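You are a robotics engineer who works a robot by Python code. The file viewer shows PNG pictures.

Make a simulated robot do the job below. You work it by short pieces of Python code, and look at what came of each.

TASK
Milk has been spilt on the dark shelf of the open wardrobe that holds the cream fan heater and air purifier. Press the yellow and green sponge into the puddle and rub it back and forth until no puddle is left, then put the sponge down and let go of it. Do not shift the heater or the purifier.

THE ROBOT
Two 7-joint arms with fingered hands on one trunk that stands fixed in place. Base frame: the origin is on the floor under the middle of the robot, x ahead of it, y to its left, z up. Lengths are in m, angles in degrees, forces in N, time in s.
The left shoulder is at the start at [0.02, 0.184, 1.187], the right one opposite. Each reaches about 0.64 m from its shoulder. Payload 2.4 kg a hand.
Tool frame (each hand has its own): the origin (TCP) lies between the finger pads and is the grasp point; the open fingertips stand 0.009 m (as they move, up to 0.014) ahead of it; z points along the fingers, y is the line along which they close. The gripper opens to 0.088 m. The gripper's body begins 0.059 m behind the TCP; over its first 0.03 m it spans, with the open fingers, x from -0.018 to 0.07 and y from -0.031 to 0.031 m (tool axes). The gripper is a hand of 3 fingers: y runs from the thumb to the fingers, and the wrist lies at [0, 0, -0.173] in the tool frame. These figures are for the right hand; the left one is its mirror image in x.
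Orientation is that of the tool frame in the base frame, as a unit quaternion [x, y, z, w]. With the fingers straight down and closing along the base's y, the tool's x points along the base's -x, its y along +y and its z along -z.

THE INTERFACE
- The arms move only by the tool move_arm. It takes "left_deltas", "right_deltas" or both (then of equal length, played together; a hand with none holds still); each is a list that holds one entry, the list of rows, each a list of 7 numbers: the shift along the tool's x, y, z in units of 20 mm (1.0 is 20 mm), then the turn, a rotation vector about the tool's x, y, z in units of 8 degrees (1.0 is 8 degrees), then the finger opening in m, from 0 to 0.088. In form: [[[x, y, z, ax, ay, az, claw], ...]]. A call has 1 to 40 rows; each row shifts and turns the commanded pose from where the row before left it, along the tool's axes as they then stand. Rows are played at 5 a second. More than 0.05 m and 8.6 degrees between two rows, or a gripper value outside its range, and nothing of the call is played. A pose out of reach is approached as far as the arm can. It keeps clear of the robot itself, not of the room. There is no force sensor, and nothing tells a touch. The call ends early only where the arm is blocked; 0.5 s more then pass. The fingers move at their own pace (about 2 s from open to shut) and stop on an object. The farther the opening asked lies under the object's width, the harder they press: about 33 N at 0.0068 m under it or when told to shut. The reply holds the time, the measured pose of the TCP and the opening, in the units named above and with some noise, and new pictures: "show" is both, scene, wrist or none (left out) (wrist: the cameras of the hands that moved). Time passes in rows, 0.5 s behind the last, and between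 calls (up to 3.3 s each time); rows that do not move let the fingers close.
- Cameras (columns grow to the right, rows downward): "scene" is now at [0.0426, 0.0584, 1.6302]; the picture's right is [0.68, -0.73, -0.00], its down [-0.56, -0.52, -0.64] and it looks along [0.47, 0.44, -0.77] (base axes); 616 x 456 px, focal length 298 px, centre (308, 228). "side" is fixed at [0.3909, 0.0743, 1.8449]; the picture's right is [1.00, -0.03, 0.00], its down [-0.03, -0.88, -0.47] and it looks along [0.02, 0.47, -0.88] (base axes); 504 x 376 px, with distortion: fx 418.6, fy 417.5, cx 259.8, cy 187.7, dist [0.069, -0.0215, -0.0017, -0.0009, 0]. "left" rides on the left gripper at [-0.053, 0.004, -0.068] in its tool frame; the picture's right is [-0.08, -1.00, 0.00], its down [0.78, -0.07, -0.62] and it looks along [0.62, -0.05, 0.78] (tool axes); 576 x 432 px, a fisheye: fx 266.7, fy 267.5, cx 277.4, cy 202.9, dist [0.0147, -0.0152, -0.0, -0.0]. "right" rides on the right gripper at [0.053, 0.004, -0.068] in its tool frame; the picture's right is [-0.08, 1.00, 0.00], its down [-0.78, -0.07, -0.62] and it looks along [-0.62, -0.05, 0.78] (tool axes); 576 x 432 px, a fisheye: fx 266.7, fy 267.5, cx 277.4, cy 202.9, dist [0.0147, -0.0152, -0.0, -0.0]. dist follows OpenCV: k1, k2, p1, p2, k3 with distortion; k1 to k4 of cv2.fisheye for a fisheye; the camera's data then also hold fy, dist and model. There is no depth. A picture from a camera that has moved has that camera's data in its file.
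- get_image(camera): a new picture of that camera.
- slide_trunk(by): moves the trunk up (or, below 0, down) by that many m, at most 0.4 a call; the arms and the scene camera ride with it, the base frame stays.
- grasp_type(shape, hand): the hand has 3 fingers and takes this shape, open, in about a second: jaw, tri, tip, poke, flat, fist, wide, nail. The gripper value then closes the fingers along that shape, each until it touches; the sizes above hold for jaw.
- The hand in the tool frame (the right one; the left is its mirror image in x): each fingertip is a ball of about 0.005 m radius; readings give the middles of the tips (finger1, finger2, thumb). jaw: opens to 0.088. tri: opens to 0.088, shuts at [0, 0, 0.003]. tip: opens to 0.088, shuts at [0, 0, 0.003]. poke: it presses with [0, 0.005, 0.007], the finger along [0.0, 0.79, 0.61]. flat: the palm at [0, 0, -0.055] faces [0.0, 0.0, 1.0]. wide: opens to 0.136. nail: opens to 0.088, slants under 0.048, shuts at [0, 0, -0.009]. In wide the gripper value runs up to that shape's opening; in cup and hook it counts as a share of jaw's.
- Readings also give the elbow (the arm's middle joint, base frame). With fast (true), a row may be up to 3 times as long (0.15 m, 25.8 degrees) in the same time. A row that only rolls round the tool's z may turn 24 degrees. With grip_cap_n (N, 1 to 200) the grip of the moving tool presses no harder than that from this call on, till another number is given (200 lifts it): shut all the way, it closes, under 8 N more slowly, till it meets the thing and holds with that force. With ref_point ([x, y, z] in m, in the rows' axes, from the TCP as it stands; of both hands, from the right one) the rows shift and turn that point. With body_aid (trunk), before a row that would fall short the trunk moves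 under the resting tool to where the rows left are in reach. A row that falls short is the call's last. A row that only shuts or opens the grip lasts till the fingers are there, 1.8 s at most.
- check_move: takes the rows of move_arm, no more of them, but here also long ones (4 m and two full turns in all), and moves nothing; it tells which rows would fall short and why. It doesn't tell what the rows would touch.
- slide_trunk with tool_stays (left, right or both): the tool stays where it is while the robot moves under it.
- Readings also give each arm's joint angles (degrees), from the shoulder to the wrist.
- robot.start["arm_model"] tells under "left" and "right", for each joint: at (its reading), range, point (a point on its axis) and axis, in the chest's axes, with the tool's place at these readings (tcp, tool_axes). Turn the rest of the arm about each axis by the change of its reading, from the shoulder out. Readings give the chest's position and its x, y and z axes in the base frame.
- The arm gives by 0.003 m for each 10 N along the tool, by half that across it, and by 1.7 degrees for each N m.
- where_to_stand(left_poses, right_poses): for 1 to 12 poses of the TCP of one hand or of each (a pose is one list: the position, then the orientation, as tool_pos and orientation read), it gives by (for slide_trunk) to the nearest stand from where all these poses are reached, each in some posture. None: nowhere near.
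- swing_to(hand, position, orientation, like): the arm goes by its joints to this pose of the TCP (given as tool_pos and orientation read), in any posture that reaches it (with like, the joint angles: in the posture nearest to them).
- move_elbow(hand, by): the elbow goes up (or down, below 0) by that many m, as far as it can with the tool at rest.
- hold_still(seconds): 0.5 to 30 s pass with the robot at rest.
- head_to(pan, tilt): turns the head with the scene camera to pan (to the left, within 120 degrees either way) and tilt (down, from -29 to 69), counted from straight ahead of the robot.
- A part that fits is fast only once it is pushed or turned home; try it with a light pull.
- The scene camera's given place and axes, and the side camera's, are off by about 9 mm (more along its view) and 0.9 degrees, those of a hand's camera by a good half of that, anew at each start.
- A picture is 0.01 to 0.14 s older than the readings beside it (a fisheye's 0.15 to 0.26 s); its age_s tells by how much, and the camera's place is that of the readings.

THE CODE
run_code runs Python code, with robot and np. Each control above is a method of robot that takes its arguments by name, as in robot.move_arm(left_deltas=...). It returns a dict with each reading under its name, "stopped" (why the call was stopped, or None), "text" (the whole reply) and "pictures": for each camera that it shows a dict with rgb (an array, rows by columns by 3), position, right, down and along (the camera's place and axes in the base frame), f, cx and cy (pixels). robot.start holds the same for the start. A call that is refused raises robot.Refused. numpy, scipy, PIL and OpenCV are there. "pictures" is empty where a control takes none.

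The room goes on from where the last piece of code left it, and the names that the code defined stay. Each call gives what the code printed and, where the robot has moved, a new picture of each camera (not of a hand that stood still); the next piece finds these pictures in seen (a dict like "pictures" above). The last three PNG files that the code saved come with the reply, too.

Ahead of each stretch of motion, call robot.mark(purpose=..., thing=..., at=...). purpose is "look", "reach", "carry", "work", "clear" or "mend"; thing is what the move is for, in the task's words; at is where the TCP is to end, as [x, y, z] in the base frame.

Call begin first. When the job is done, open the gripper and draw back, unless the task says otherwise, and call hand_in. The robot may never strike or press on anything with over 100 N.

Request:
begin()

```text
The code runs in /workdir/runs/start0.
clock: 0.0
left_tool_pos: [0.086, 0.3807, 1.1756]
left_orientation: [0.0, 1.0, 0.0, 0.0]
left_opening: 0.0883
left_shape: jaw
left_fingertips: [[-0.0087, 0.049, 0.0029], [0.0079, 0.0496, 0.0027], [-0.0003, -0.0488, 0.003]]
left_joint angles: [142.8, -8.6, -101.9, 124.0, 35.8, -76.0, -24.2]
left_elbow: [0.1612, 0.1729, 1.3793]
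right_tool_pos: [0.3244, 0.0269, 1.1041]
right_orientation: [0.0, 1.0, 0.0, 0.0]
right_opening: 0.0881
right_shape: jaw
right_fingertips: [[0.0082, 0.0489, 0.0036], [-0.0082, 0.0484, 0.0042], [0.0001, -0.0498, 0.0029]]
right_joint angles: [137.5, -6.9, 47.3, 82.2, -28.8, -65.2, -35.5]
right_elbow: [0.19, -0.1371, 1.3506]
trunk travel left (down, up): [-0.4, 0.43]
chest position: [-0.0004, -0.0004, 1.1869]
chest axes: [[1.0, 0.0, -0.0002], [0.0, 1.0, -0.0001], [0.0002, 0.0001, 1.0]]
head pan, tilt: [43.2, 50.0]
at 0 s; pictures: scene, right, left, side
```

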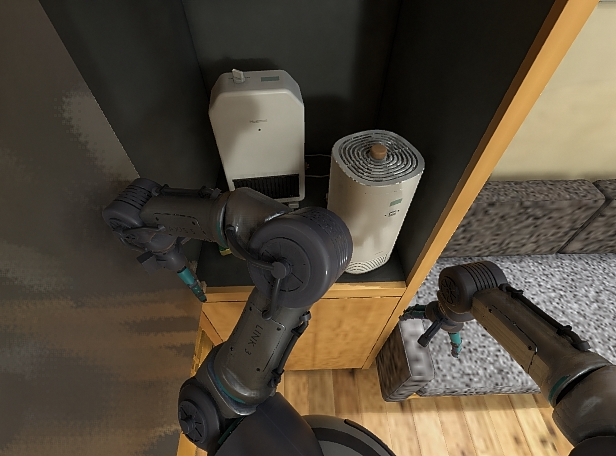

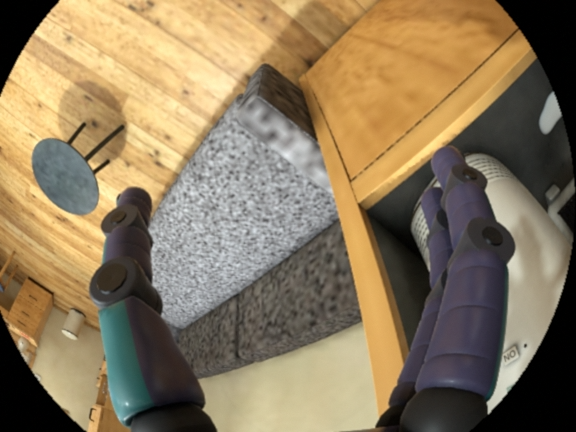

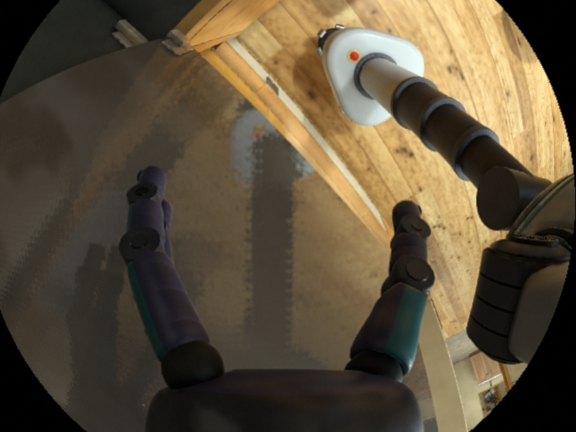

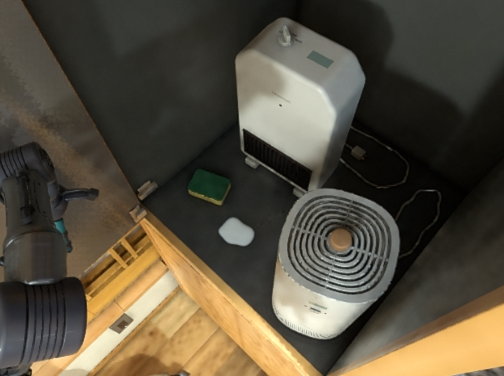

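```python
import numpy as np, cv2, json
from PIL import Image
s=robot.start
print(s.keys())
for k,p in s['pictures'].items():
    print(k,{a:b for a,b in p.items() if a!='rgb'})
    Image.fromarray(p['rgb']).save(f'{k}0.png')
print(json.dumps(s['arm_model'],default=str))
def big(rgb,box,sc,name):
    x0,y0,x1,y1=box
    im=Image.fromarray(rgb).crop(box).resize(((x1-x0)*sc,(y1-y0)*sc),Image.BICUBIC); im.save(name)
big(s['pictures']['side']['rgb'],(0,0,504,376),3,'a.png')
big(s['pictures']['scene']['rgb'],(80,30,480,400),3,'b.png')
big(s['pictures']['side']['rgb'],(130,130,330,290),6,'c.png')
```

```text
dict_keys(['stopped', 'text', 'clock', 'left_tool_pos', 'left_orientation', 'left_opening', 'left_shape', 'left_fingertips', 'left_joint angles', 'left_elbow', 'right_tool_pos', 'right_orientation', 'right_opening', 'right_shape', 'right_fingertips', 'right_joint angles', 'right_elbow', 'trunk travel left (down, up)', 'chest position', 'chest axes', 'head pan, tilt', 'pictures', 'arm_model'])
scene {'position': array([0.0426, 0.0584, 1.6302]), 'right': array([ 6.839e-01, -7.295e-01, -1.000e-04]), 'down': array([-0.5588, -0.5238, -0.643 ]), 'along': array([ 0.469 ,  0.4398, -0.7659]), 'f': 298.1, 'cx': 308.0, 'cy': 228.0, 'age_s': 0.047}
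right {'position': array([0.2721, 0.0317, 1.1727]), 'right': array([ 8.540e-02,  9.963e-01, -4.000e-04]), 'down': array([ 0.78  , -0.0666,  0.6222]), 'along': array([ 0.6199, -0.0535, -0.7829]), 'f': 266.7, 'cx': 277.4, 'cy': 202.9, 'fy': 267.5, 'dist': array([ 0.0147, -0.0152, -0.    , -0.    ]), 'model': 'fisheye', 'age_s': 0.239}
left {'position': array([0.1393, 0.3842, 1.2424]), 'right': array([ 8.340e-02, -9.965e-01,  9.000e-04]), 'down': array([-0.7801, -0.0647,  0.6222]), 'along': array([-0.62  , -0.0525, -0.7828]), 'f': 266.7, 'cx': 277.4, 'cy': 202.9, 'fy': 267.5, 'dist': array([ 0.0147, -0.0152, -0.    , -0.    ]), 'model': 'fisheye', 'age_s': 0.204}
side {'position': array([0.3909, 0.0743, 1.8449]), 'right': array([ 0.9995, -0.0329,  0.    ]), 'down': array([-0.029 , -0.8819, -0.4705]), 'along': array([ 0.0155,  0.4702, -0.8824]), 'f': 418.6, 'cx': 259.8, 'cy': 187.7, 'fy': 417.5, 'dist': array([ 0.069 , -0.0215, -0.0017, -0.0009,  0.    ]), 'model': 'radial', 'age_s': 0.028}
{"left": {"at": [142.81, -8.61, -101.88, 124.04, 35.76, -76.03, -24.17], "range": [[-66.0, 170.0], [-23.0, 147.0], [-147.0, 147.0], [2.0, 144.0], [-164.0, 164.0], [-115.0, 115.0], [-172.0, 172.0]], "point": [[0.0197, 0.1231, 0.0002], [0.0197, 0.1842, 0.0003], [0.0626, 0.1735, 0.0568], [0.1607, 0.1737, 0.195], [0.1445, 0.2472, 0.1986], [0.0849, 0.3802, 0.1624], [0.0849, 0.3802, 0.1074]], "axis": [[0.0, -1.0, -0.0001], [-0.7968, -0.0001, 0.6042], [-0.5974, 0.1498, -0.7878], [-0.7984, -0.2037, 0.5667], [0.3971, -0.8855, 0.2411], [0.9124, 0.4093, 0.0005], [-0.0003, -0.0005, 1.0]], "slides": [false, false, false, false, false, false, false], "tcp": [0.0849, 0.3803, -0.0107], "tool_axes": [[-1.0, 0.0002, -0.0003], [0.0002, 1.0, 0.0005], [0.0003, 0.0005, -1.0]]}, "right": {"at": [137.53, -6.86,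 47.33, 82.19, -28.82, -65.23, -35.49], "range": [[-66.0, 170.0], [-23.0, 147.0], [-147.0, 147.0], [2.0, 144.0], [-164.0, 164.0], [-115.0, 115.0], [-172.0, 172.0]], "point": [[0.0197, -0.1233, 0.0002], [0.0197, -0.1844, 0.0002], [0.0678, -0.1759, 0.0528], [0.1916, -0.1367, 0.1617], [0.2447, -0.084, 0.1531], [0.324, 0.0271, 0.0903], [0.3241, 0.0271, 0.0353]], "axis": [[0.0, -1.0, -0.0001], [0.7377, 0.0001, -0.6751], [0.6702, 0.1194, 0.7325], [-0.5971, 0.6729, 0.4367], [0.5277, 0.7395, -0.4179], [0.8144, -0.5803, 0.0014], [0.0019, 0.0001, -1.0]], "slides": [false, false, false, false, false, false, false], "tcp": [0.3243, 0.0271, -0.0828], "tool_axes": [[-1.0, -0.0004, -0.0019], [-0.0004, 1.0, 0.0001], [0.0019, 0.0001, -1.0]]}}
at 0 s; pictures: a.png, b.png, c.png
```

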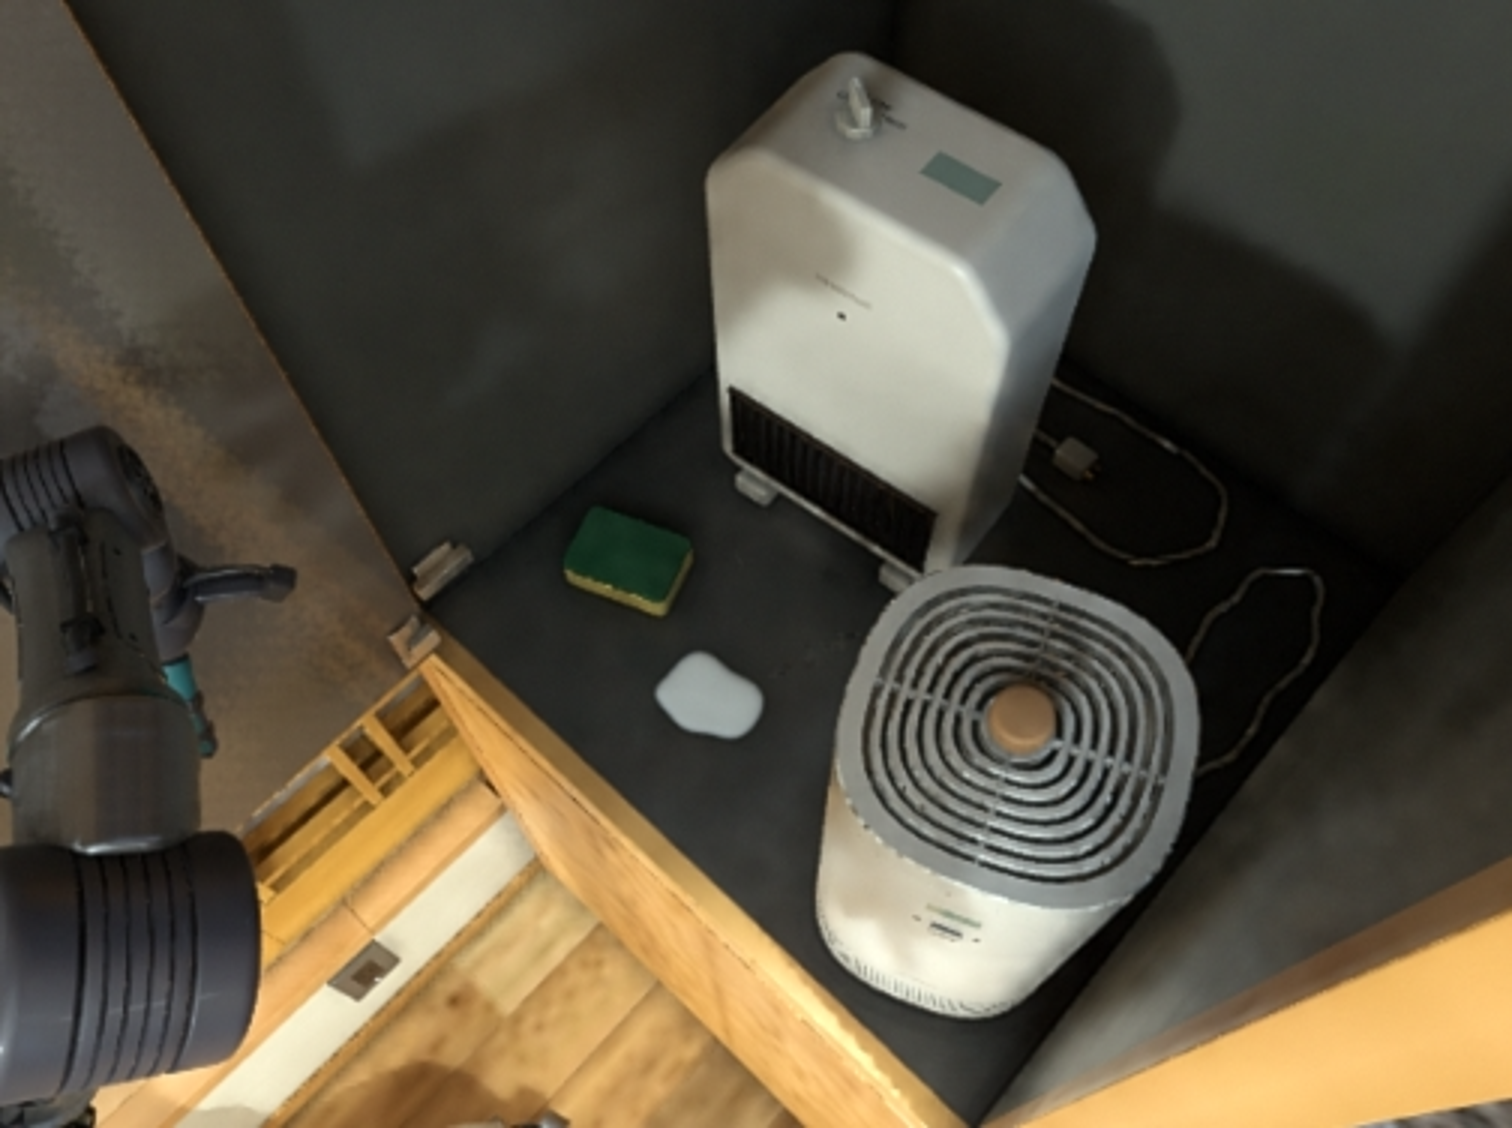

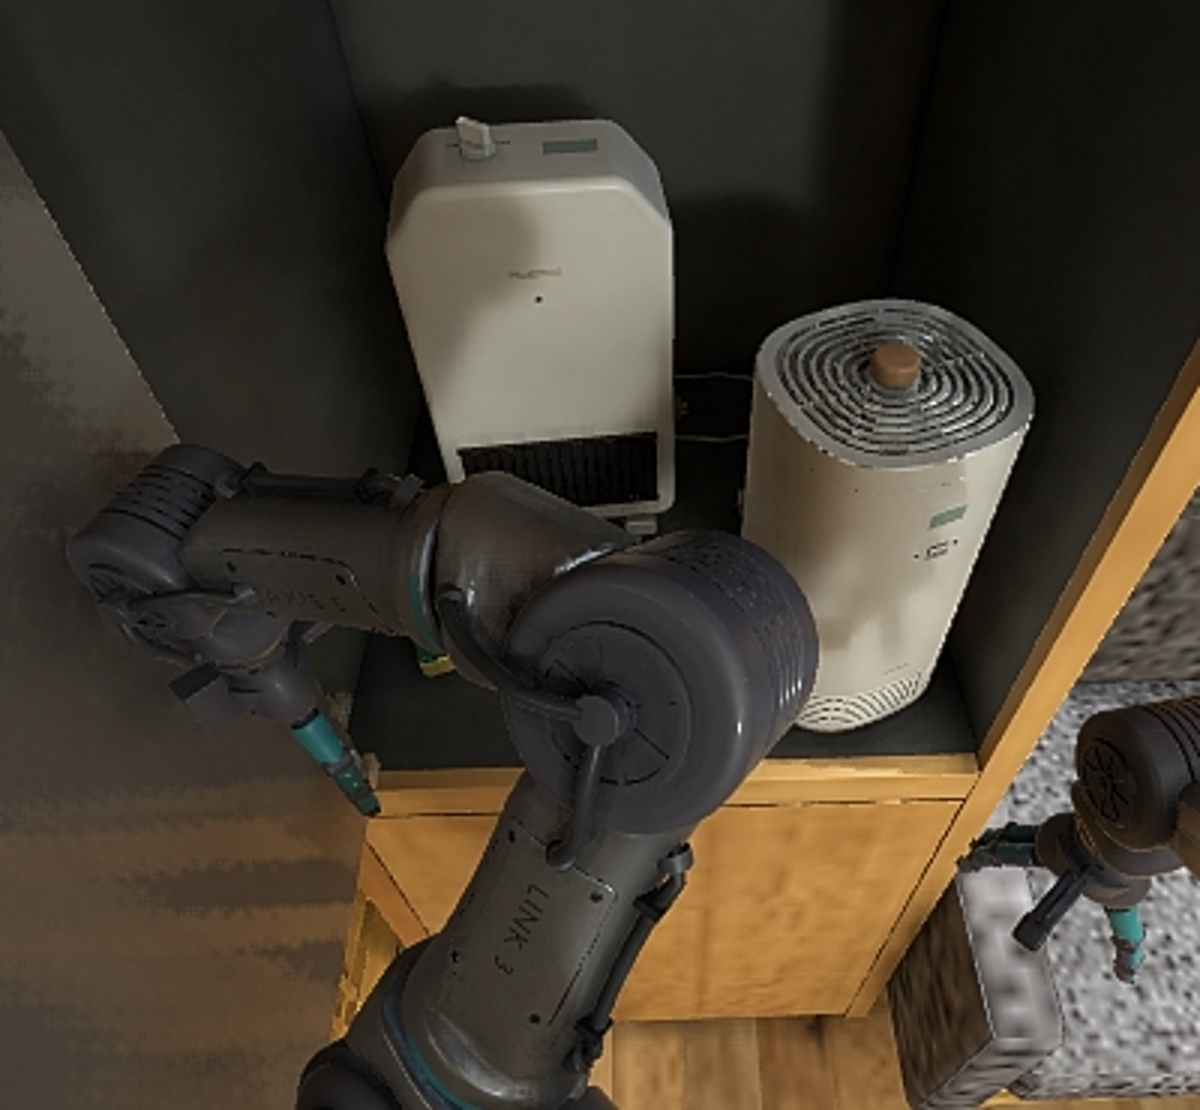

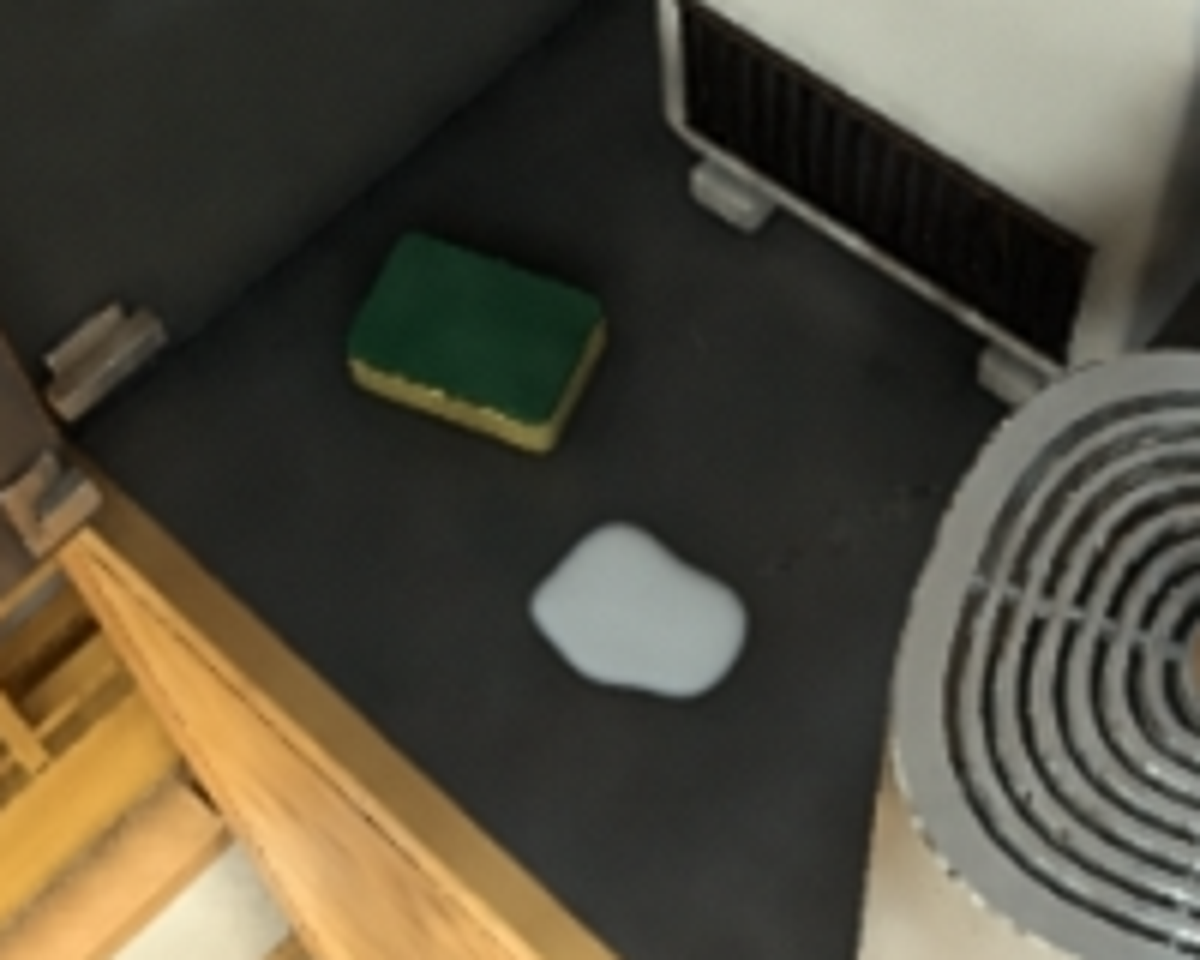

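```python
from scipy.spatial.transform import Rotation as Rot
def ray(p,uv):
    K=np.array([[p['f'],0,p['cx']],[0,p.get('fy',p['f']),p['cy']],[0,0,1.]])
    u=np.array(uv,float).reshape(1,1,2)
    m=p.get('model')
    if m=='fisheye': n=cv2.fisheye.undistortPoints(u,K,np.array(p['dist'],float))[0,0]
    elif m=='radial': n=cv2.undistortPoints(u,K,np.array(p['dist'],float))[0,0]
    else: n=cv2.undistortPoints(u,K,None)[0,0]
    d=n[0]*np.array(p['right'])+n[1]*np.array(p['down'])+np.array(p['along'])
    return np.array(p['position'],float),d/np.linalg.norm(d)
def proj(p,X):
    X=np.atleast_2d(X)-np.array(p['position'])
    c=np.stack([X@np.array(p['right']),X@np.array(p['down']),X@np.array(p['along'])],1)
    K=np.array([[p['f'],0,p['cx']],[0,p.get('fy',p['f']),p['cy']],[0,0,1.]])
    m=p.get('model')
    if m=='fisheye': return cv2.fisheye.projectPoints(c.reshape(-1,1,3),np.zeros(3),np.zeros(3),K,np.array(p['dist'],float))[0][:,0]
    return cv2.projectPoints(c.reshape(-1,1,3),np.zeros(3),np.zeros(3),K,np.array(p['dist'],float) if m else None)[0][:,0]
def tri(*rs):
    A=np.zeros((3,3));b=np.zeros(3)
    for o,d in rs:
        M=np.eye(3)-np.outer(d,d);A+=M;b+=M@o
    X=np.linalg.solve(A,b)
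    return X,[np.linalg.norm(np.cross(X-o,d)) for o,d in rs]
def onz(p,uv,z):
    o,d=ray(p,uv);return o+d*(z-o[2])/d[2]
P0=s['pictures'];sd=P0['side'];sc=P0['scene']
A=lambda u,v:((u+.5)/3-.5,(v+.5)/3-.5)
B=lambda u,v:((u+.5)/3-.5+80,(v+.5)/3-.5+30)
C=lambda u,v:((u+.5)/6-.5+130,(v+.5)/6-.5+130)
np.set_printoptions(precision=4,suppress=True,linewidth=160)
for n,a,b in [('knob',(1022,715),(897,358)),('dot',(841,316),(538,299)),('disp',(961,178),(569,146)),('foot',(893,578),(641,525)),('FR',(975,1127),(975,755)),('FL',(425,610),(378,770)),('gTL',(729,386),(457,448)),('gTR',(936,512),(657,432)),('gBR',(923,572),(658,500)),('spg',(568,582),(428,677)),('pdisp',(955,915),(948,517)),('hknob',(855,85),(470,122))]:
    print(n,*tri(ray(sd,A(*a)),ray(sc,B(*b))))
big(P0['right']['rgb'],(276,0,576,432),3,'a.png')
big(P0['left']['rgb'],(0,0,576,432),2,'b.png')
big(P0['scene']['rgb'],(170,210,290,330),8,'c.png')
```

```text
knob [0.5151 0.2991 1.2686] [np.float64(0.0050054168972687215), np.float64(0.005005416897268976)]
dot [0.4431 0.5912 1.2203] [np.float64(0.007250401385776438), np.float64(0.007250401385776597)]
disp [0.5082 0.6107 1.3158] [np.float64(0.007835306533650778), np.float64(0.007835306533651)]
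foot [0.4942 0.5385 0.9561] [np.float64(0.005781020734537225), np.float64(0.005781020734537454)]
FR [0.5232 0.1421 0.9141] [np.float64(0.005303278055342984), np.float64(0.005303278055343081)]
FL [0.1338 0.5032 0.9673] [np.float64(0.006922530013712714), np.float64(0.006922530013712822)]
gTL [0.3676 0.6453 1.0764] [np.float64(0.00782206607520636), np.float64(0.00782206607520654)]
gTR [0.515  0.5311 1.0723] [np.float64(0.006079372771994124), np.float64(0.006079372771994375)]
gBR [0.5145 0.5309 0.9822] [np.float64(0.0070748474498205345), np.float64(0.0070748474498204305)]
spg [0.2305 0.5554 0.9366] [np.float64(0.007646261125744222), np.float64(0.0076462611257444016)]
pdisp [0.4837 0.2199 1.1947] [np.float64(0.004599190609383251), np.float64(0.004599190609383249)]
hknob [0.4501 0.6571 1.3394] [np.float64(0.005492714816800473), np.float64(0.0054927148168002005)]
at 0 s; pictures: a.png, b.png, c.png
```

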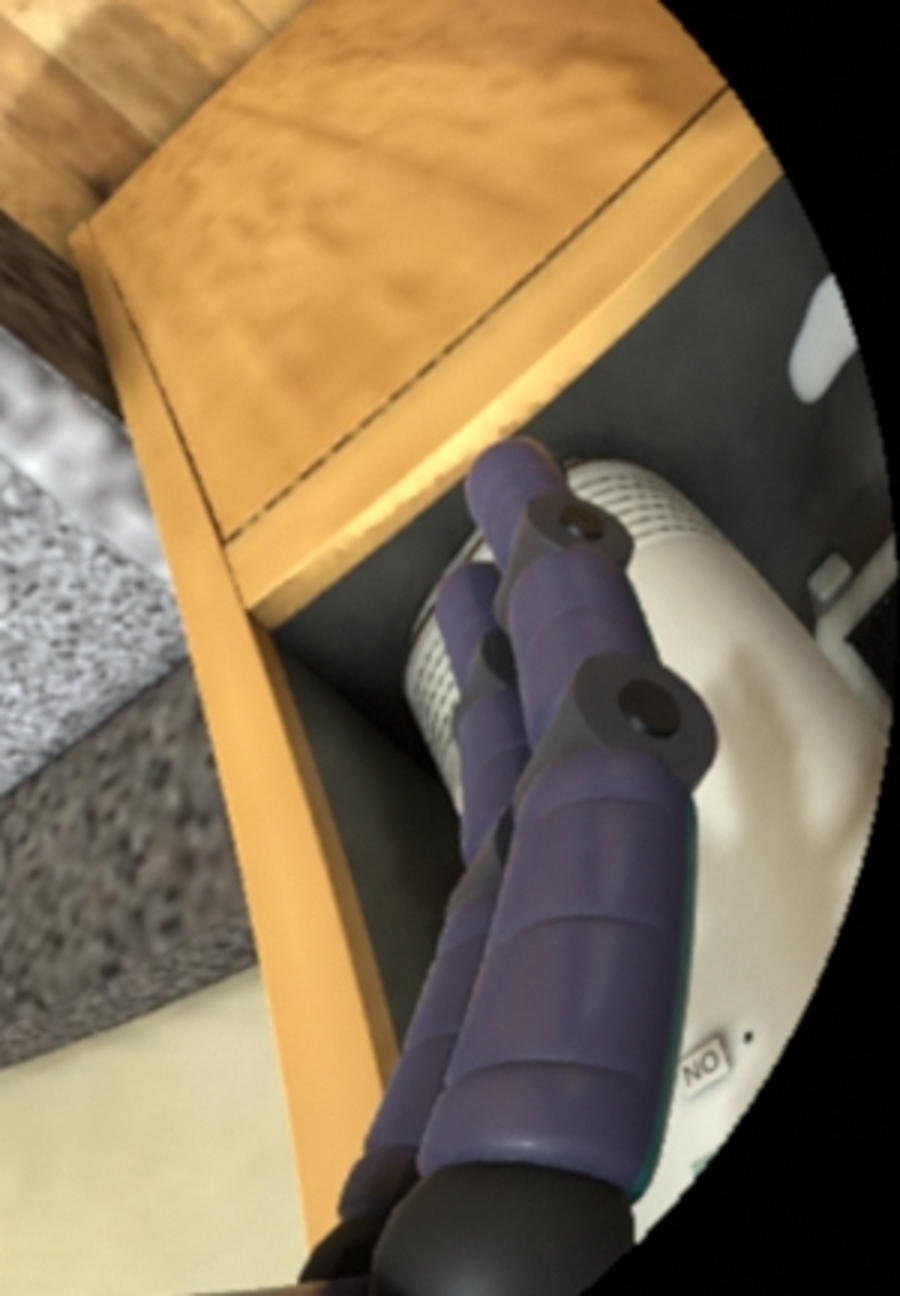

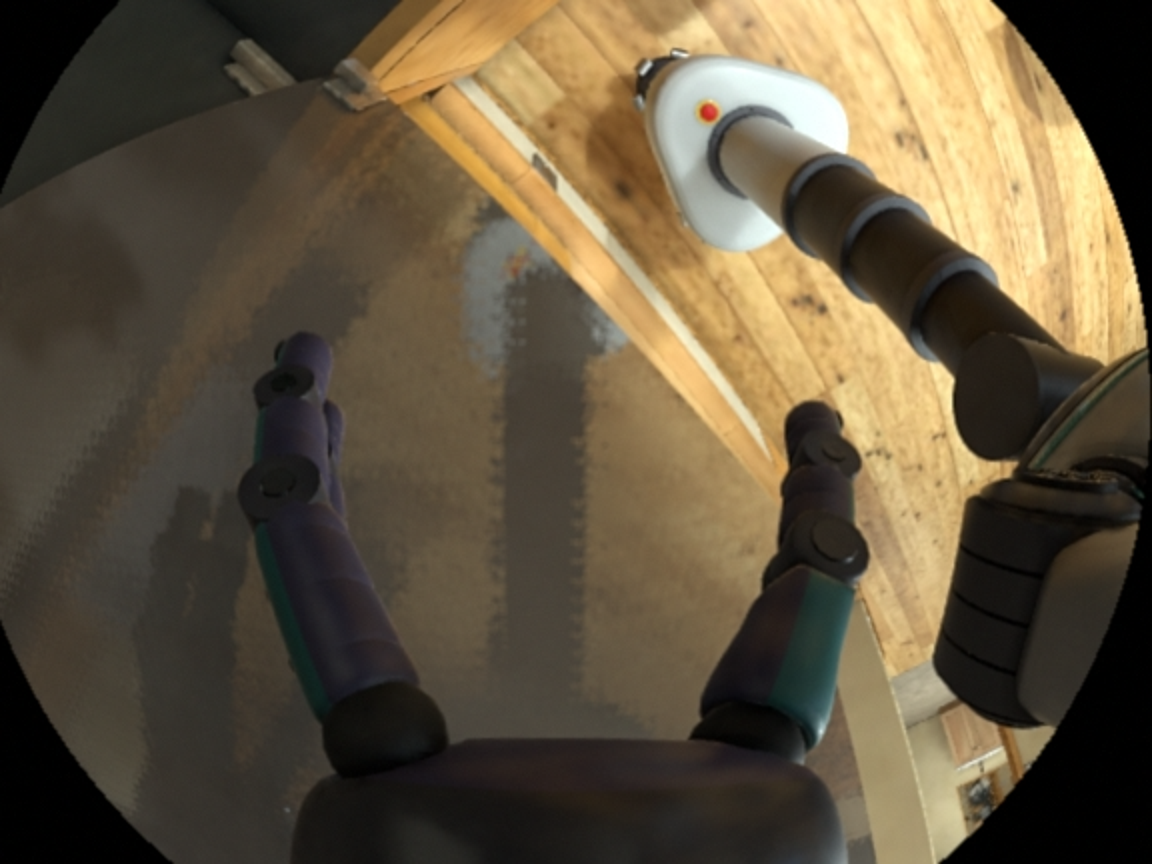

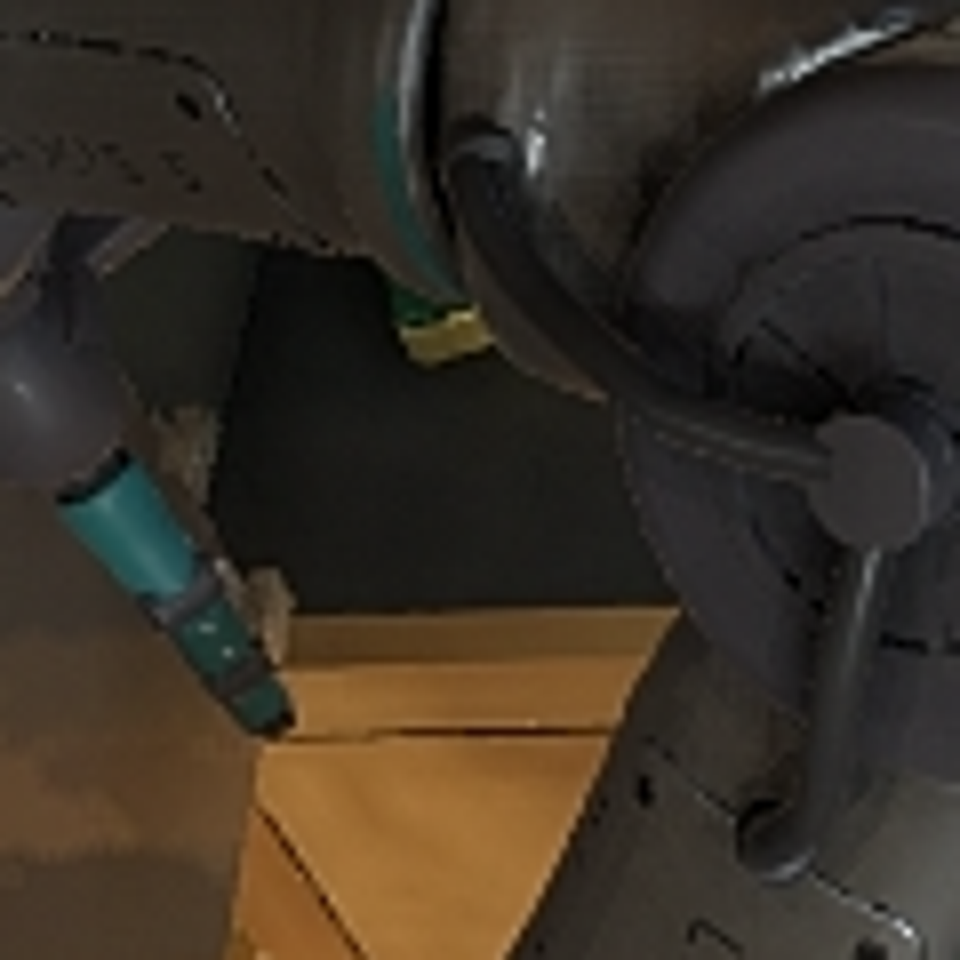

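```python
rt=P0['right'];lf=P0['left']
Rr=lambda u,v:((u+.5)/3-.5+276,(v+.5)/3-.5)
from scipy.optimize import least_squares
obs={'knob':{'side':A(1022,715),'scene':B(897,358)},
'dot':{'side':A(841,316),'scene':B(538,299)},
'disp':{'side':A(961,178),'scene':B(569,146)},
'foot':{'side':A(895,575),'scene':B(641,523),'right':Rr(830,578)},
'FR':{'side':A(975,1127),'scene':B(975,755),'right':Rr(272,628)},
'gTL':{'side':A(729,386),'scene':B(457,448)},
'gTR':{'side':A(936,512),'scene':B(657,432)},
'spg':{'side':C(352,362),'scene':(170+402/8,210+330/8)},
'on':{'side':A(945,931),'scene':B(936,549),'right':Rr(705,1065)},
'led':{'side':A(917,918),'scene':B(917,555),'right':Rr(748,1038)},
}
def adj(p,x):
    q=dict(p);R=Rot.from_rotvec(x[3:]).as_matrix()
    q['position']=np.array(p['position'])+x[:3]
    for k in('right','down','along'):q[k]=R@np.array(p[k])
    return q
def BA(cams,obs,sig,groups=None):
    names=list(cams);pn=list(obs)
    X0=np.array([tri(*[ray(cams[c],uv) for c,uv in obs[n].items()])[0] for n in pn])
    def f(x):
        r=[];cs={c:adj(cams[c],x[6*i:6*i+6]) for i,c in enumerate(names)}
        for i,c in enumerate(names): r+=list(x[6*i:6*i+3]/sig[c][0])+list(x[6*i+3:6*i+6]/np.radians(sig[c][1]))
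        X=x[6*len(names):].reshape(-1,3)
        for j,n in enumerate(pn):
            for c,uv in obs[n].items(): r+=list((proj(cs[c],X[j])[0]-uv)/0.8)
        return np.array(r)
    o=least_squares(f,np.r_[np.zeros(6*len(names)),X0.ravel()],x_scale=0.01)
    cs={c:adj(cams[c],o.x[6*i:6*i+6]) for i,c in enumerate(names)}
    cov=np.linalg.inv(o.jac.T@o.jac);sg=np.sqrt(np.diag(cov))[6*len(names):].reshape(-1,3)
    for i,c in enumerate(names):print(c,o.x[6*i:6*i+3],np.degrees(o.x[6*i+3:6*i+6]))
    X=o.x[6*len(names):].reshape(-1,3)
    for j,n in enumerate(pn):print(n,X[j],sg[j],[np.round(proj(cs[c],X[j])[0]-uv,1) for c,uv in obs[n].items()])
    return cs,dict(zip(pn,X))
cs,Xs=BA({'side':sd,'scene':sc,'right':rt},obs,{'side':(.006,.55),'scene':(.006,.55),'right':(.003,.3)})
def top(p,z,x0=0.0,x1=0.8,y0=0.05,y1=0.85,n=1000):
    xs=np.linspace(x0,x1,n);ys=np.linspace(y1,y0,n);XX,YY=np.meshgrid(xs,ys)
    uv=proj(p,np.stack([XX.ravel(),YY.ravel(),np.full(XX.size,z)],1)).reshape(n,n,2).astype(np.float32)
    im=cv2.remap(p['rgb'],uv[...,0],uv[...,1],cv2.INTER_CUBIC)
    im=(255*(im/255.)**.7).astype(np.uint8)
    for g in np.arange(-1,1.5,.05):
        u=int((g-x0)/(x1-x0)*(n-1));v=int((y1-g)/(y1-y0)*(n-1))
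        if 0<=u<n:im[::4,u]=(255,0,0);cv2.putText(im,f'{g:.2f}',(u+2,12),0,.4,(255,255,0))
        if 0<=v<n:im[v,::4]=(255,0,0);cv2.putText(im,f'{g:.2f}',(2,v-2),0,.4,(255,255,0))
    return im
zs=Xs['FR'][2]
Image.fromarray(top(cs['side'],zs)).save('a.png')
Image.fromarray(top(cs['scene'],zs)).save('b.png')
Image.fromarray(top(cs['right'],zs)).save('c.png')
```

```text
side [-0.0039  0.0015  0.0039] [ 0.1697 -0.0584 -0.475 ]
scene [ 0.0014 -0.0027 -0.0042] [-0.5787  0.7752  0.2498]
right [0.0006 0.0003 0.0001] [ 0.1093 -0.0657  0.0271]
knob [0.52   0.3054 1.2486] [0.0045 0.0045 0.0045] [array([0. , 0.1]), array([-0.1, -0.1])]
dot [0.4499 0.6135 1.1919] [0.005  0.0083 0.0066] [array([-0. , -0.1]), array([0.1, 0. ])]
disp [0.5186 0.6343 1.2907] [0.0054 0.0085 0.0057] [array([-0.2, -0.3]), array([0.4, 0.2])]
foot [0.5073 0.5669 0.9037] [0.0055 0.0081 0.0074] [array([0.7, 0.5]), array([-0.8,  0.3]), array([0.4, 0.1])]
FR [0.5266 0.1425 0.8818] [0.0067 0.0041 0.0088] [array([0., 0.]), array([-0.4,  0.1]), array([-0.1,  0.2])]
gTL [0.3715 0.6733 1.0378] [0.005  0.0102 0.0095] [array([-0.1, -0.1]), array([0.1, 0.1])]
gTR [0.5246 0.5515 1.0352] [0.0059 0.0082 0.0086] [array([0.1, 0.2]), array([-0.3, -0.2])]
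spg [0.2269 0.5816 0.9091] [0.0045 0.0096 0.0119] [array([-0.1, -0.2]), array([0.2, 0.2])]
on [0.4837 0.2217 1.1446] [0.0043 0.0038 0.0035] [array([-0.1, -0.1]), array([ 0.5, -0.1]), array([ 0. , -0.1])]
led [0.4688 0.2289 1.1452] [0.0042 0.0039 0.0035] [array([-0.2, -0. ]), array([ 0.1, -0.3]), array([-0.1, -0.1])]
at 0 s; pictures: a.png, b.png, c.png
```

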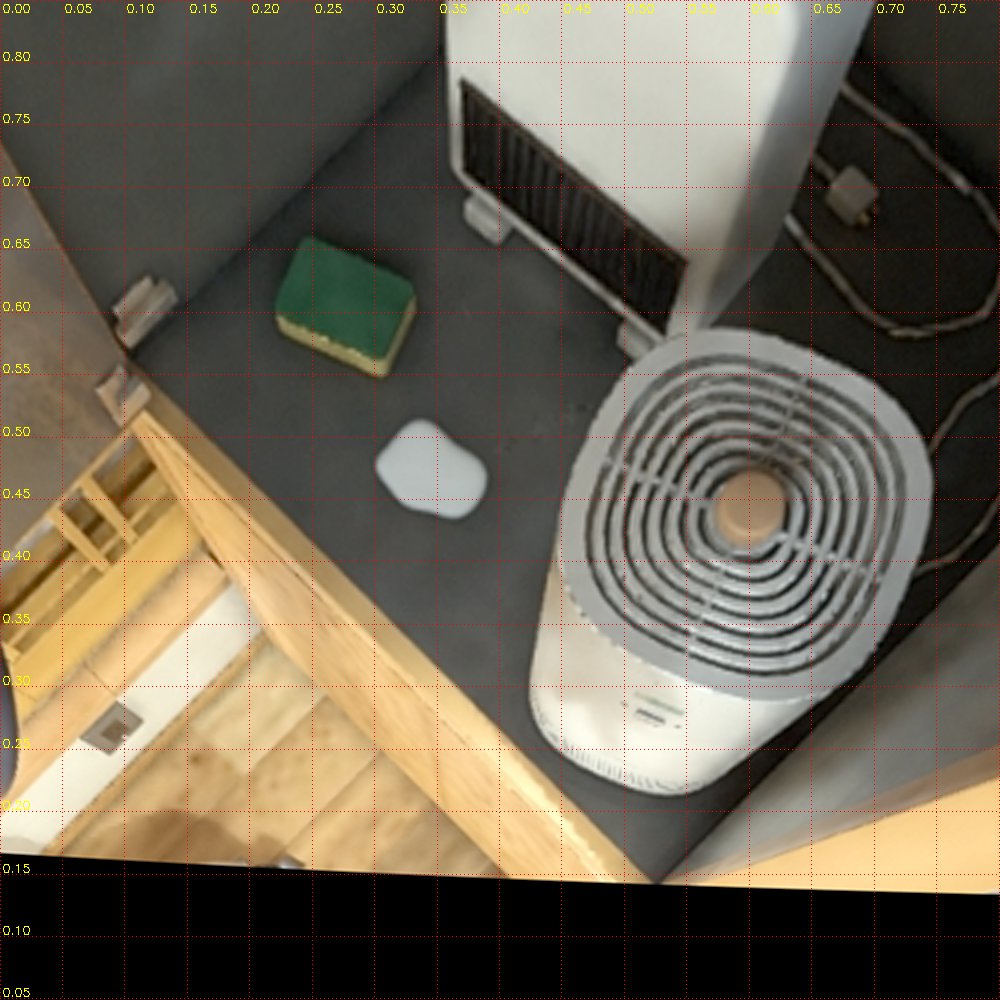

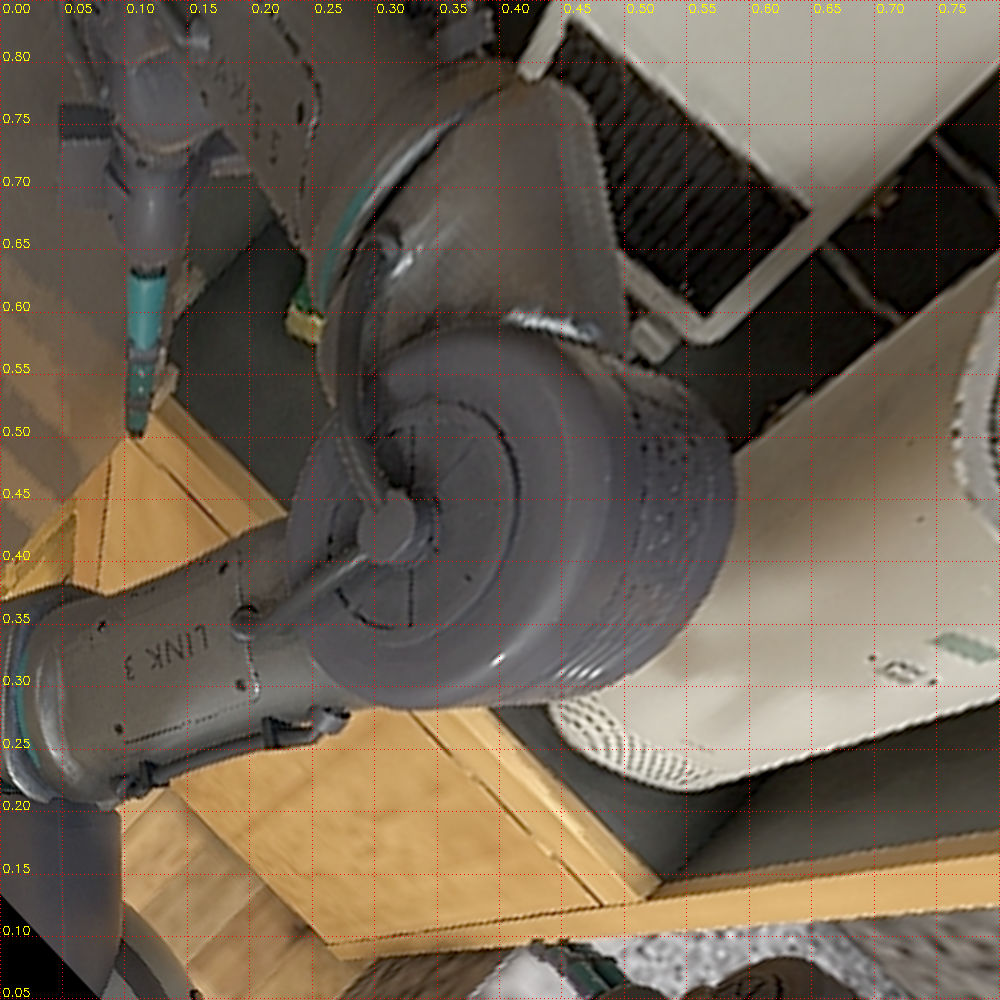

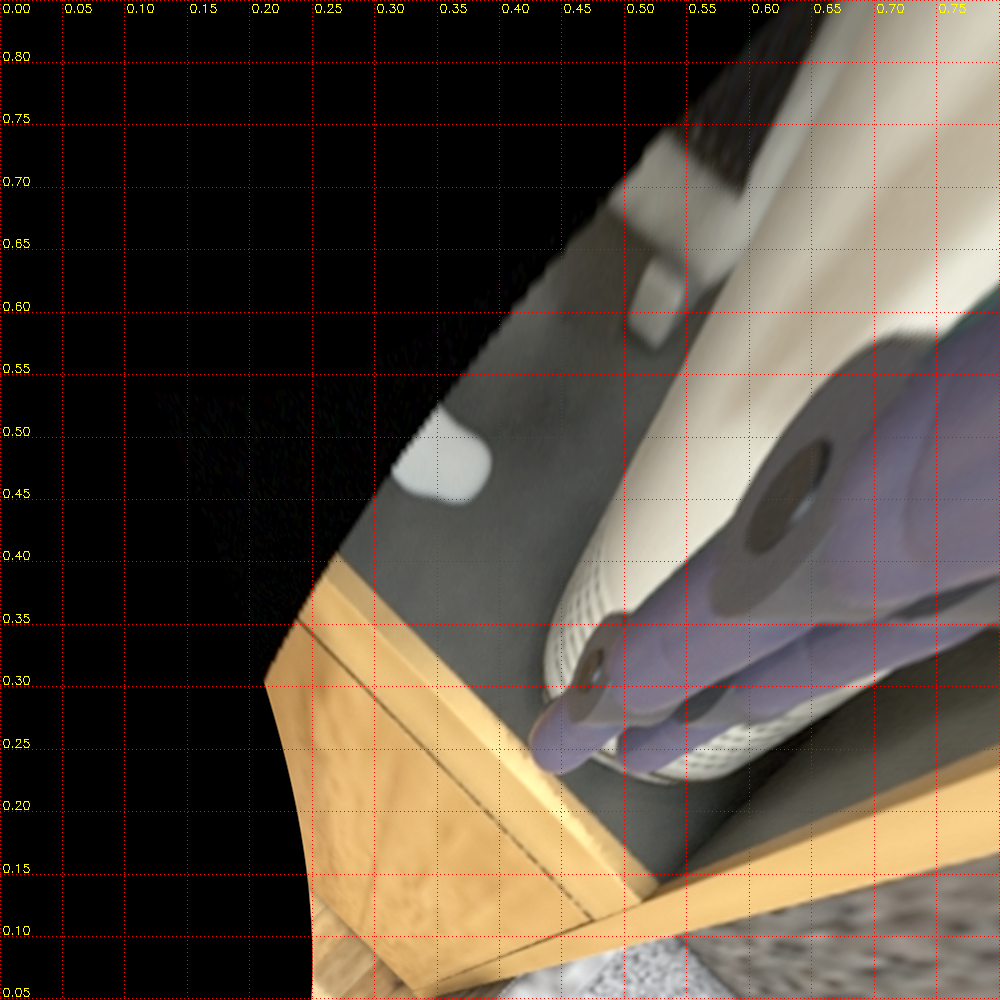

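```python
zs=0.892
cor=[C(410,228),C(610,298),C(548,427),C(343,355)]
for h in (0.025,0.03):
    Q=np.array([onz(cs['side'],c,zs+h) for c in cor]);print(h,Q.mean(0),[round(np.linalg.norm(Q[i]-Q[(i+1)%4]),4) for i in range(4)],[round(np.degrees(np.arctan2(*(Q[(i+1)%4]-Q[i])[1::-1])),1) for i in range(4)])
    print(Q, onz(cs['side'],C(545,459),zs))
pud=np.array([onz(cs['side'],C(*c),zs) for c in [(530,605),(570,560),(620,520),(680,560),(740,600),(745,640),(690,698),(590,680)]]);print(pud,pud.mean(0))
def ori(yaw,lean=0,leandir=None):
    # yaw: direction of tool y; lean: fingers tilt toward azimuth leandir
    R=Rot.from_euler('z',yaw-90,degrees=True)*Rot.from_quat([0,1,0,0])
    if leandir is None: leandir=yaw
    a=np.radians(leandir);ax=np.array([np.sin(a),-np.cos(a),0])
    return Rot.from_rotvec(ax*np.radians(lean))*R
print(ori(65,10).as_matrix())
for lean in (0,4,6,8,10,12,15):
    r=robot.where_to_stand(left_poses=[[0.278,0.592,0.908]+list(ori(66,lean).as_quat())])
    print(lean,r['text'] if isinstance(r,dict) else r)
r=robot.where_to_stand(left_poses=[[0.375,0.48,0.908]+list(ori(66,0).as_quat())]);print(r)
```

```text
0.025 [0.2807 0.5919 0.917 ] [np.float64(0.0939), np.float64(0.0658), np.float64(0.0936), np.float64(0.0666)] [np.float64(-24.0), np.float64(-113.4), np.float64(156.5), np.float64(66.8)]
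[[0.2509 0.6414 0.917 ]
 [0.3367 0.6032 0.917 ]
 [0.3105 0.5428 0.917 ]
 [0.2247 0.5801 0.917 ]] [0.3072 0.5402 0.892 ]
0.03 [0.2813 0.5891 0.922 ] [np.float64(0.0934), np.float64(0.0655), np.float64(0.0931), np.float64(0.0663)] [np.float64(-24.0), np.float64(-113.4), np.float64(156.5), np.float64(66.8)]
[[0.2517 0.6384 0.922 ]
 [0.337  0.6004 0.922 ]
 [0.3109 0.5403 0.922 ]
 [0.2256 0.5774 0.922 ]] [0.3072 0.5402 0.892 ]
[[0.3014 0.474  0.892 ]
 [0.3177 0.4934 0.892 ]
 [0.3385 0.5107 0.892 ]
 [0.3631 0.4915 0.892 ]
 [0.3873 0.4726 0.892 ]
 [0.3888 0.455  0.892 ]
 [0.3659 0.431  0.892 ]
 [0.3258 0.4403 0.892 ]] [0.3486 0.471  0.892 ]
[[-0.9063  0.4162  0.0734]
 [ 0.4226  0.8925  0.1574]
 [-0.      0.1736 -0.9848]]
0 by: None
4 by: None
6 by: None
8 by: None
10 by: None
12 by: None
15 by: -0.1
{'stopped': None, 'text': 'by: None', 'by': None, 'pictures': {}}
at 0 s; pictures: scene, side
```

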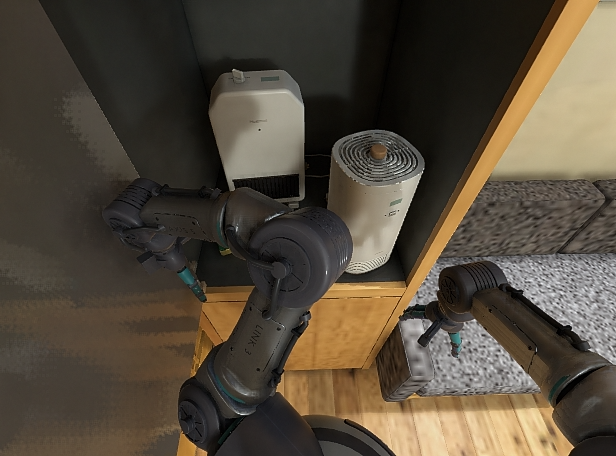

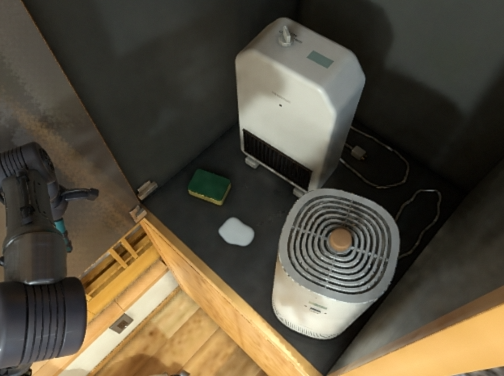

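```python
am=s['arm_model']['left']
def fk(q,chest=np.array([0,0,1.1869])):
    pts=np.array(am['point']);ax=np.array(am['axis']);dq=np.radians(np.array(q)-np.array(am['at']))
    R=np.eye(3);t=np.zeros(3);out=[]
    for i in range(7):
        out.append(R@pts[i]+t+chest)
        Ri=Rot.from_rotvec(ax[i]/np.linalg.norm(ax[i])*dq[i]).as_matrix()
        t=R@(pts[i]-Ri@pts[i])+t;R=R@Ri
    return R@np.array(am['tcp'])+t+chest,R@np.array(am['tool_axes']).T,np.array(out)
for e in (2,5,10,15,20,25,30,40,50):
    q=list(am['at']);q[3]=e;o=fk(q)[2];print(e,np.linalg.norm(o[5]-o[1]))
def rows_to(p0,R0,poses,claws):
    rows=[];p=np.array(p0,float);R=R0
    for (p1,R1),c in zip(poses,claws):
        d=R.inv().apply(np.array(p1)-p)/0.02;rv=np.degrees((R.inv()*R1).as_rotvec())/8
        rows.append([float(v) for v in (*d,*rv,c)]);p=np.array(p1,float);R=R1
    return rows
p0=np.array(s['left_tool_pos']);R0=Rot.from_quat(s['left_orientation'])
for lean in (8,10,12,14,16):
    r=robot.check_move(left_deltas=[rows_to(p0,R0,[([0.281,0.59,1.08],ori(66.5,lean)),([0.281,0.59,1.01],ori(66.5,lean))],[.088,.088])])
    print(lean,r['text'])
for pt in ([0.375,0.48,1.01],[0.35,0.47,1.01]):
    r=robot.check_move(left_deltas=[rows_to(p0,R0,[(pt,ori(66.5,0))],[.088])]);print(r['text'])
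```

```text
2 0.46086634813413546
5 0.46186937915290716
10 0.4628385314450902
15 0.46292801542291034
20 0.46213765995255374
25 0.46046897657231606
30 0.4579251567639861
40 0.4502332359774113
50 0.4391207349226384
8 every row is in reach
left fingertips at the last pose, as now bent (base frame): [[0.307, 0.631, 1.014], [0.292, 0.638, 1.014], [0.261, 0.545, 1.0]]
10 every row is in reach
left fingertips at the last pose, as now bent (base frame): [[0.307, 0.631, 1.016], [0.292, 0.638, 1.016], [0.261, 0.545, 0.999]]
12 every row is in reach
left fingertips at the last pose, as now bent (base frame): [[0.307, 0.631, 1.018], [0.292, 0.637, 1.018], [0.261, 0.545, 0.997]]
14 every row is in reach
left fingertips at the last pose, as now bent (base frame): [[0.307, 0.631, 1.019], [0.292, 0.637, 1.019], [0.261, 0.546, 0.995]]
16 every row is in reach
left fingertips at the last pose, as now bent (base frame): [[0.307, 0.63, 1.021], [0.292, 0.637, 1.021], [0.261, 0.546, 0.994]]
every row is in reach
left fingertips at the last pose, as now bent (base frame): [[0.401, 0.521, 1.007], [0.386, 0.528, 1.007], [0.354, 0.434, 1.007]]
every row is in reach
left fingertips at the last pose, as now bent (base frame): [[0.376, 0.511, 1.007], [0.361, 0.518, 1.007], [0.329, 0.424, 1.007]]
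at 0 s; pictures: scene, side
```

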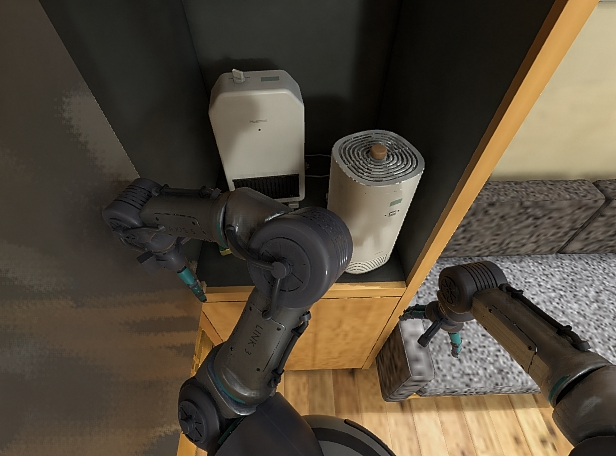

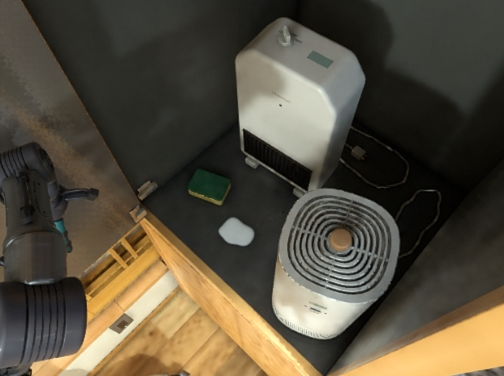

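```python
def path(p0,R0,wps,step=0.02,dang=5.,ease=True):
    # smooth path through waypoints [(p,R)], returns list of poses
    from scipy.interpolate import PchipInterpolator
    from scipy.spatial.transform import Slerp
    ps=[np.array(p0,float)]+[np.array(w[0],float) for w in wps];Rs=[R0]+[w[1] for w in wps]
    L=[max(np.linalg.norm(ps[i+1]-ps[i])/step,np.degrees((Rs[i].inv()*Rs[i+1]).magnitude())/dang,1e-3) for i in range(len(wps))]
    T=np.r_[0,np.cumsum(L)];n=int(np.ceil(T[-1]*(1.25 if ease else 1)))
    u=np.linspace(0,1,n+1)[1:]
    if ease:u=0.5*u+0.5*(1-np.cos(np.pi*u))/2
    t=np.clip(u*T[-1],0,T[-1]);f=PchipInterpolator(T,np.array(ps));sl=Slerp(T,Rot.concatenate(Rs))
    return [(f(x),sl(x)) for x in t]
def rep(r):
    print(r['stopped'],'t',r['clock'],'pos',r['left_tool_pos'],'cmd',cp,'ang err',np.degrees((Rot.from_quat(r['left_orientation'])*cR.inv()).as_rotvec()),'open',r['left_opening'],'\n joints',r['left_joint angles'],'elbow',r['left_elbow'],'chest',r['chest position'],'tips',r['left_fingertips'])
def play(poses,claw,show='both',**kw):
    global cp,cR,last
    cl=claw if hasattr(claw,'__len__') else [claw]*len(poses)
    rows=rows_to(cp,cR,poses,cl)
    r=robot.move_arm(left_deltas=[rows],show=show,**kw)
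    cp,cR=np.array(poses[-1][0],float),poses[-1][1];last=r;rep(r);return r
robot.mark(purpose='reach',thing='yellow and green sponge',at=[0.281,0.59,0.908])
r=robot.slide_trunk(by=-0.1)
print(r['text'])
cp=np.array(r['left_tool_pos']);cR=Rot.from_quat(r['left_orientation'])
ps=path(cp,cR,[([0.235,0.505,1.03],ori(66.5,7))],step=0.025)
print(robot.check_move(left_deltas=[rows_to(cp,cR,ps,[.088]*len(ps))])['text'])
r=play(ps,.088)
```

```text
clock: 1.8
left_tool_pos: [0.0842, 0.3795, 1.0756]
left_orientation: [0.0, 1.0, 0.0, 0.0]
left_opening: 0.0883
left_shape: jaw
left_fingertips: [[-0.0087, 0.049, 0.0029], [0.0079, 0.0496, 0.0027], [-0.0003, -0.0488, 0.003]]
left_joint angles: [142.8, -8.7, -101.7, 124.5, 35.9, -75.6, -24.3]
left_elbow: [0.1609, 0.1713, 1.2835]
right_tool_pos: [0.3242, 0.0273, 1.0031]
right_orientation: [0.0, 1.0, 0.0, 0.0]
right_opening: 0.0881
right_shape: jaw
right_fingertips: [[0.0082, 0.0489, 0.0036], [-0.0082, 0.0484, 0.0042], [0.0001, -0.0498, 0.0029]]
right_joint angles: [137.2, -6.8, 47.4, 82.3, -29.2, -65.0, -35.2]
right_elbow: [0.1952, -0.1392, 1.2515]
trunk travel left (down, up): [-0.3, 0.53]
chest position: [-0.0, 0.0007, 1.0889]
chest axes: [[1.0, 0.0, -0.0002], [0.0, 1.0, -0.0001], [0.0002, 0.0001, 1.0]]
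head pan, tilt: [43.2, 50.0]
every row is in reach
left fingertips at the last pose, as now bent (base frame): [[0.263, 0.548, 1.033], [0.248, 0.554, 1.033], [0.216, 0.461, 1.021]]
None t 4.3 pos [0.2369, 0.5063, 1.0284] cmd [0.235 0.505 1.03 ] ang err [-0.0968 -0.0409 -0.0928] open 0.0883 
 joints [130.5, 14.5, -78.7, 80.5, 49.3, -72.0, -20.6] elbow [0.1918, 0.2651, 1.2286] chest [-0.0001, 0.0002, 1.0866] tips [[-0.0087, 0.049, 0.0029], [0.0079, 0.0496, 0.0027], [-0.0003, -0.0488, 0.003]]
at 4 s; pictures: scene, right, left, side
```

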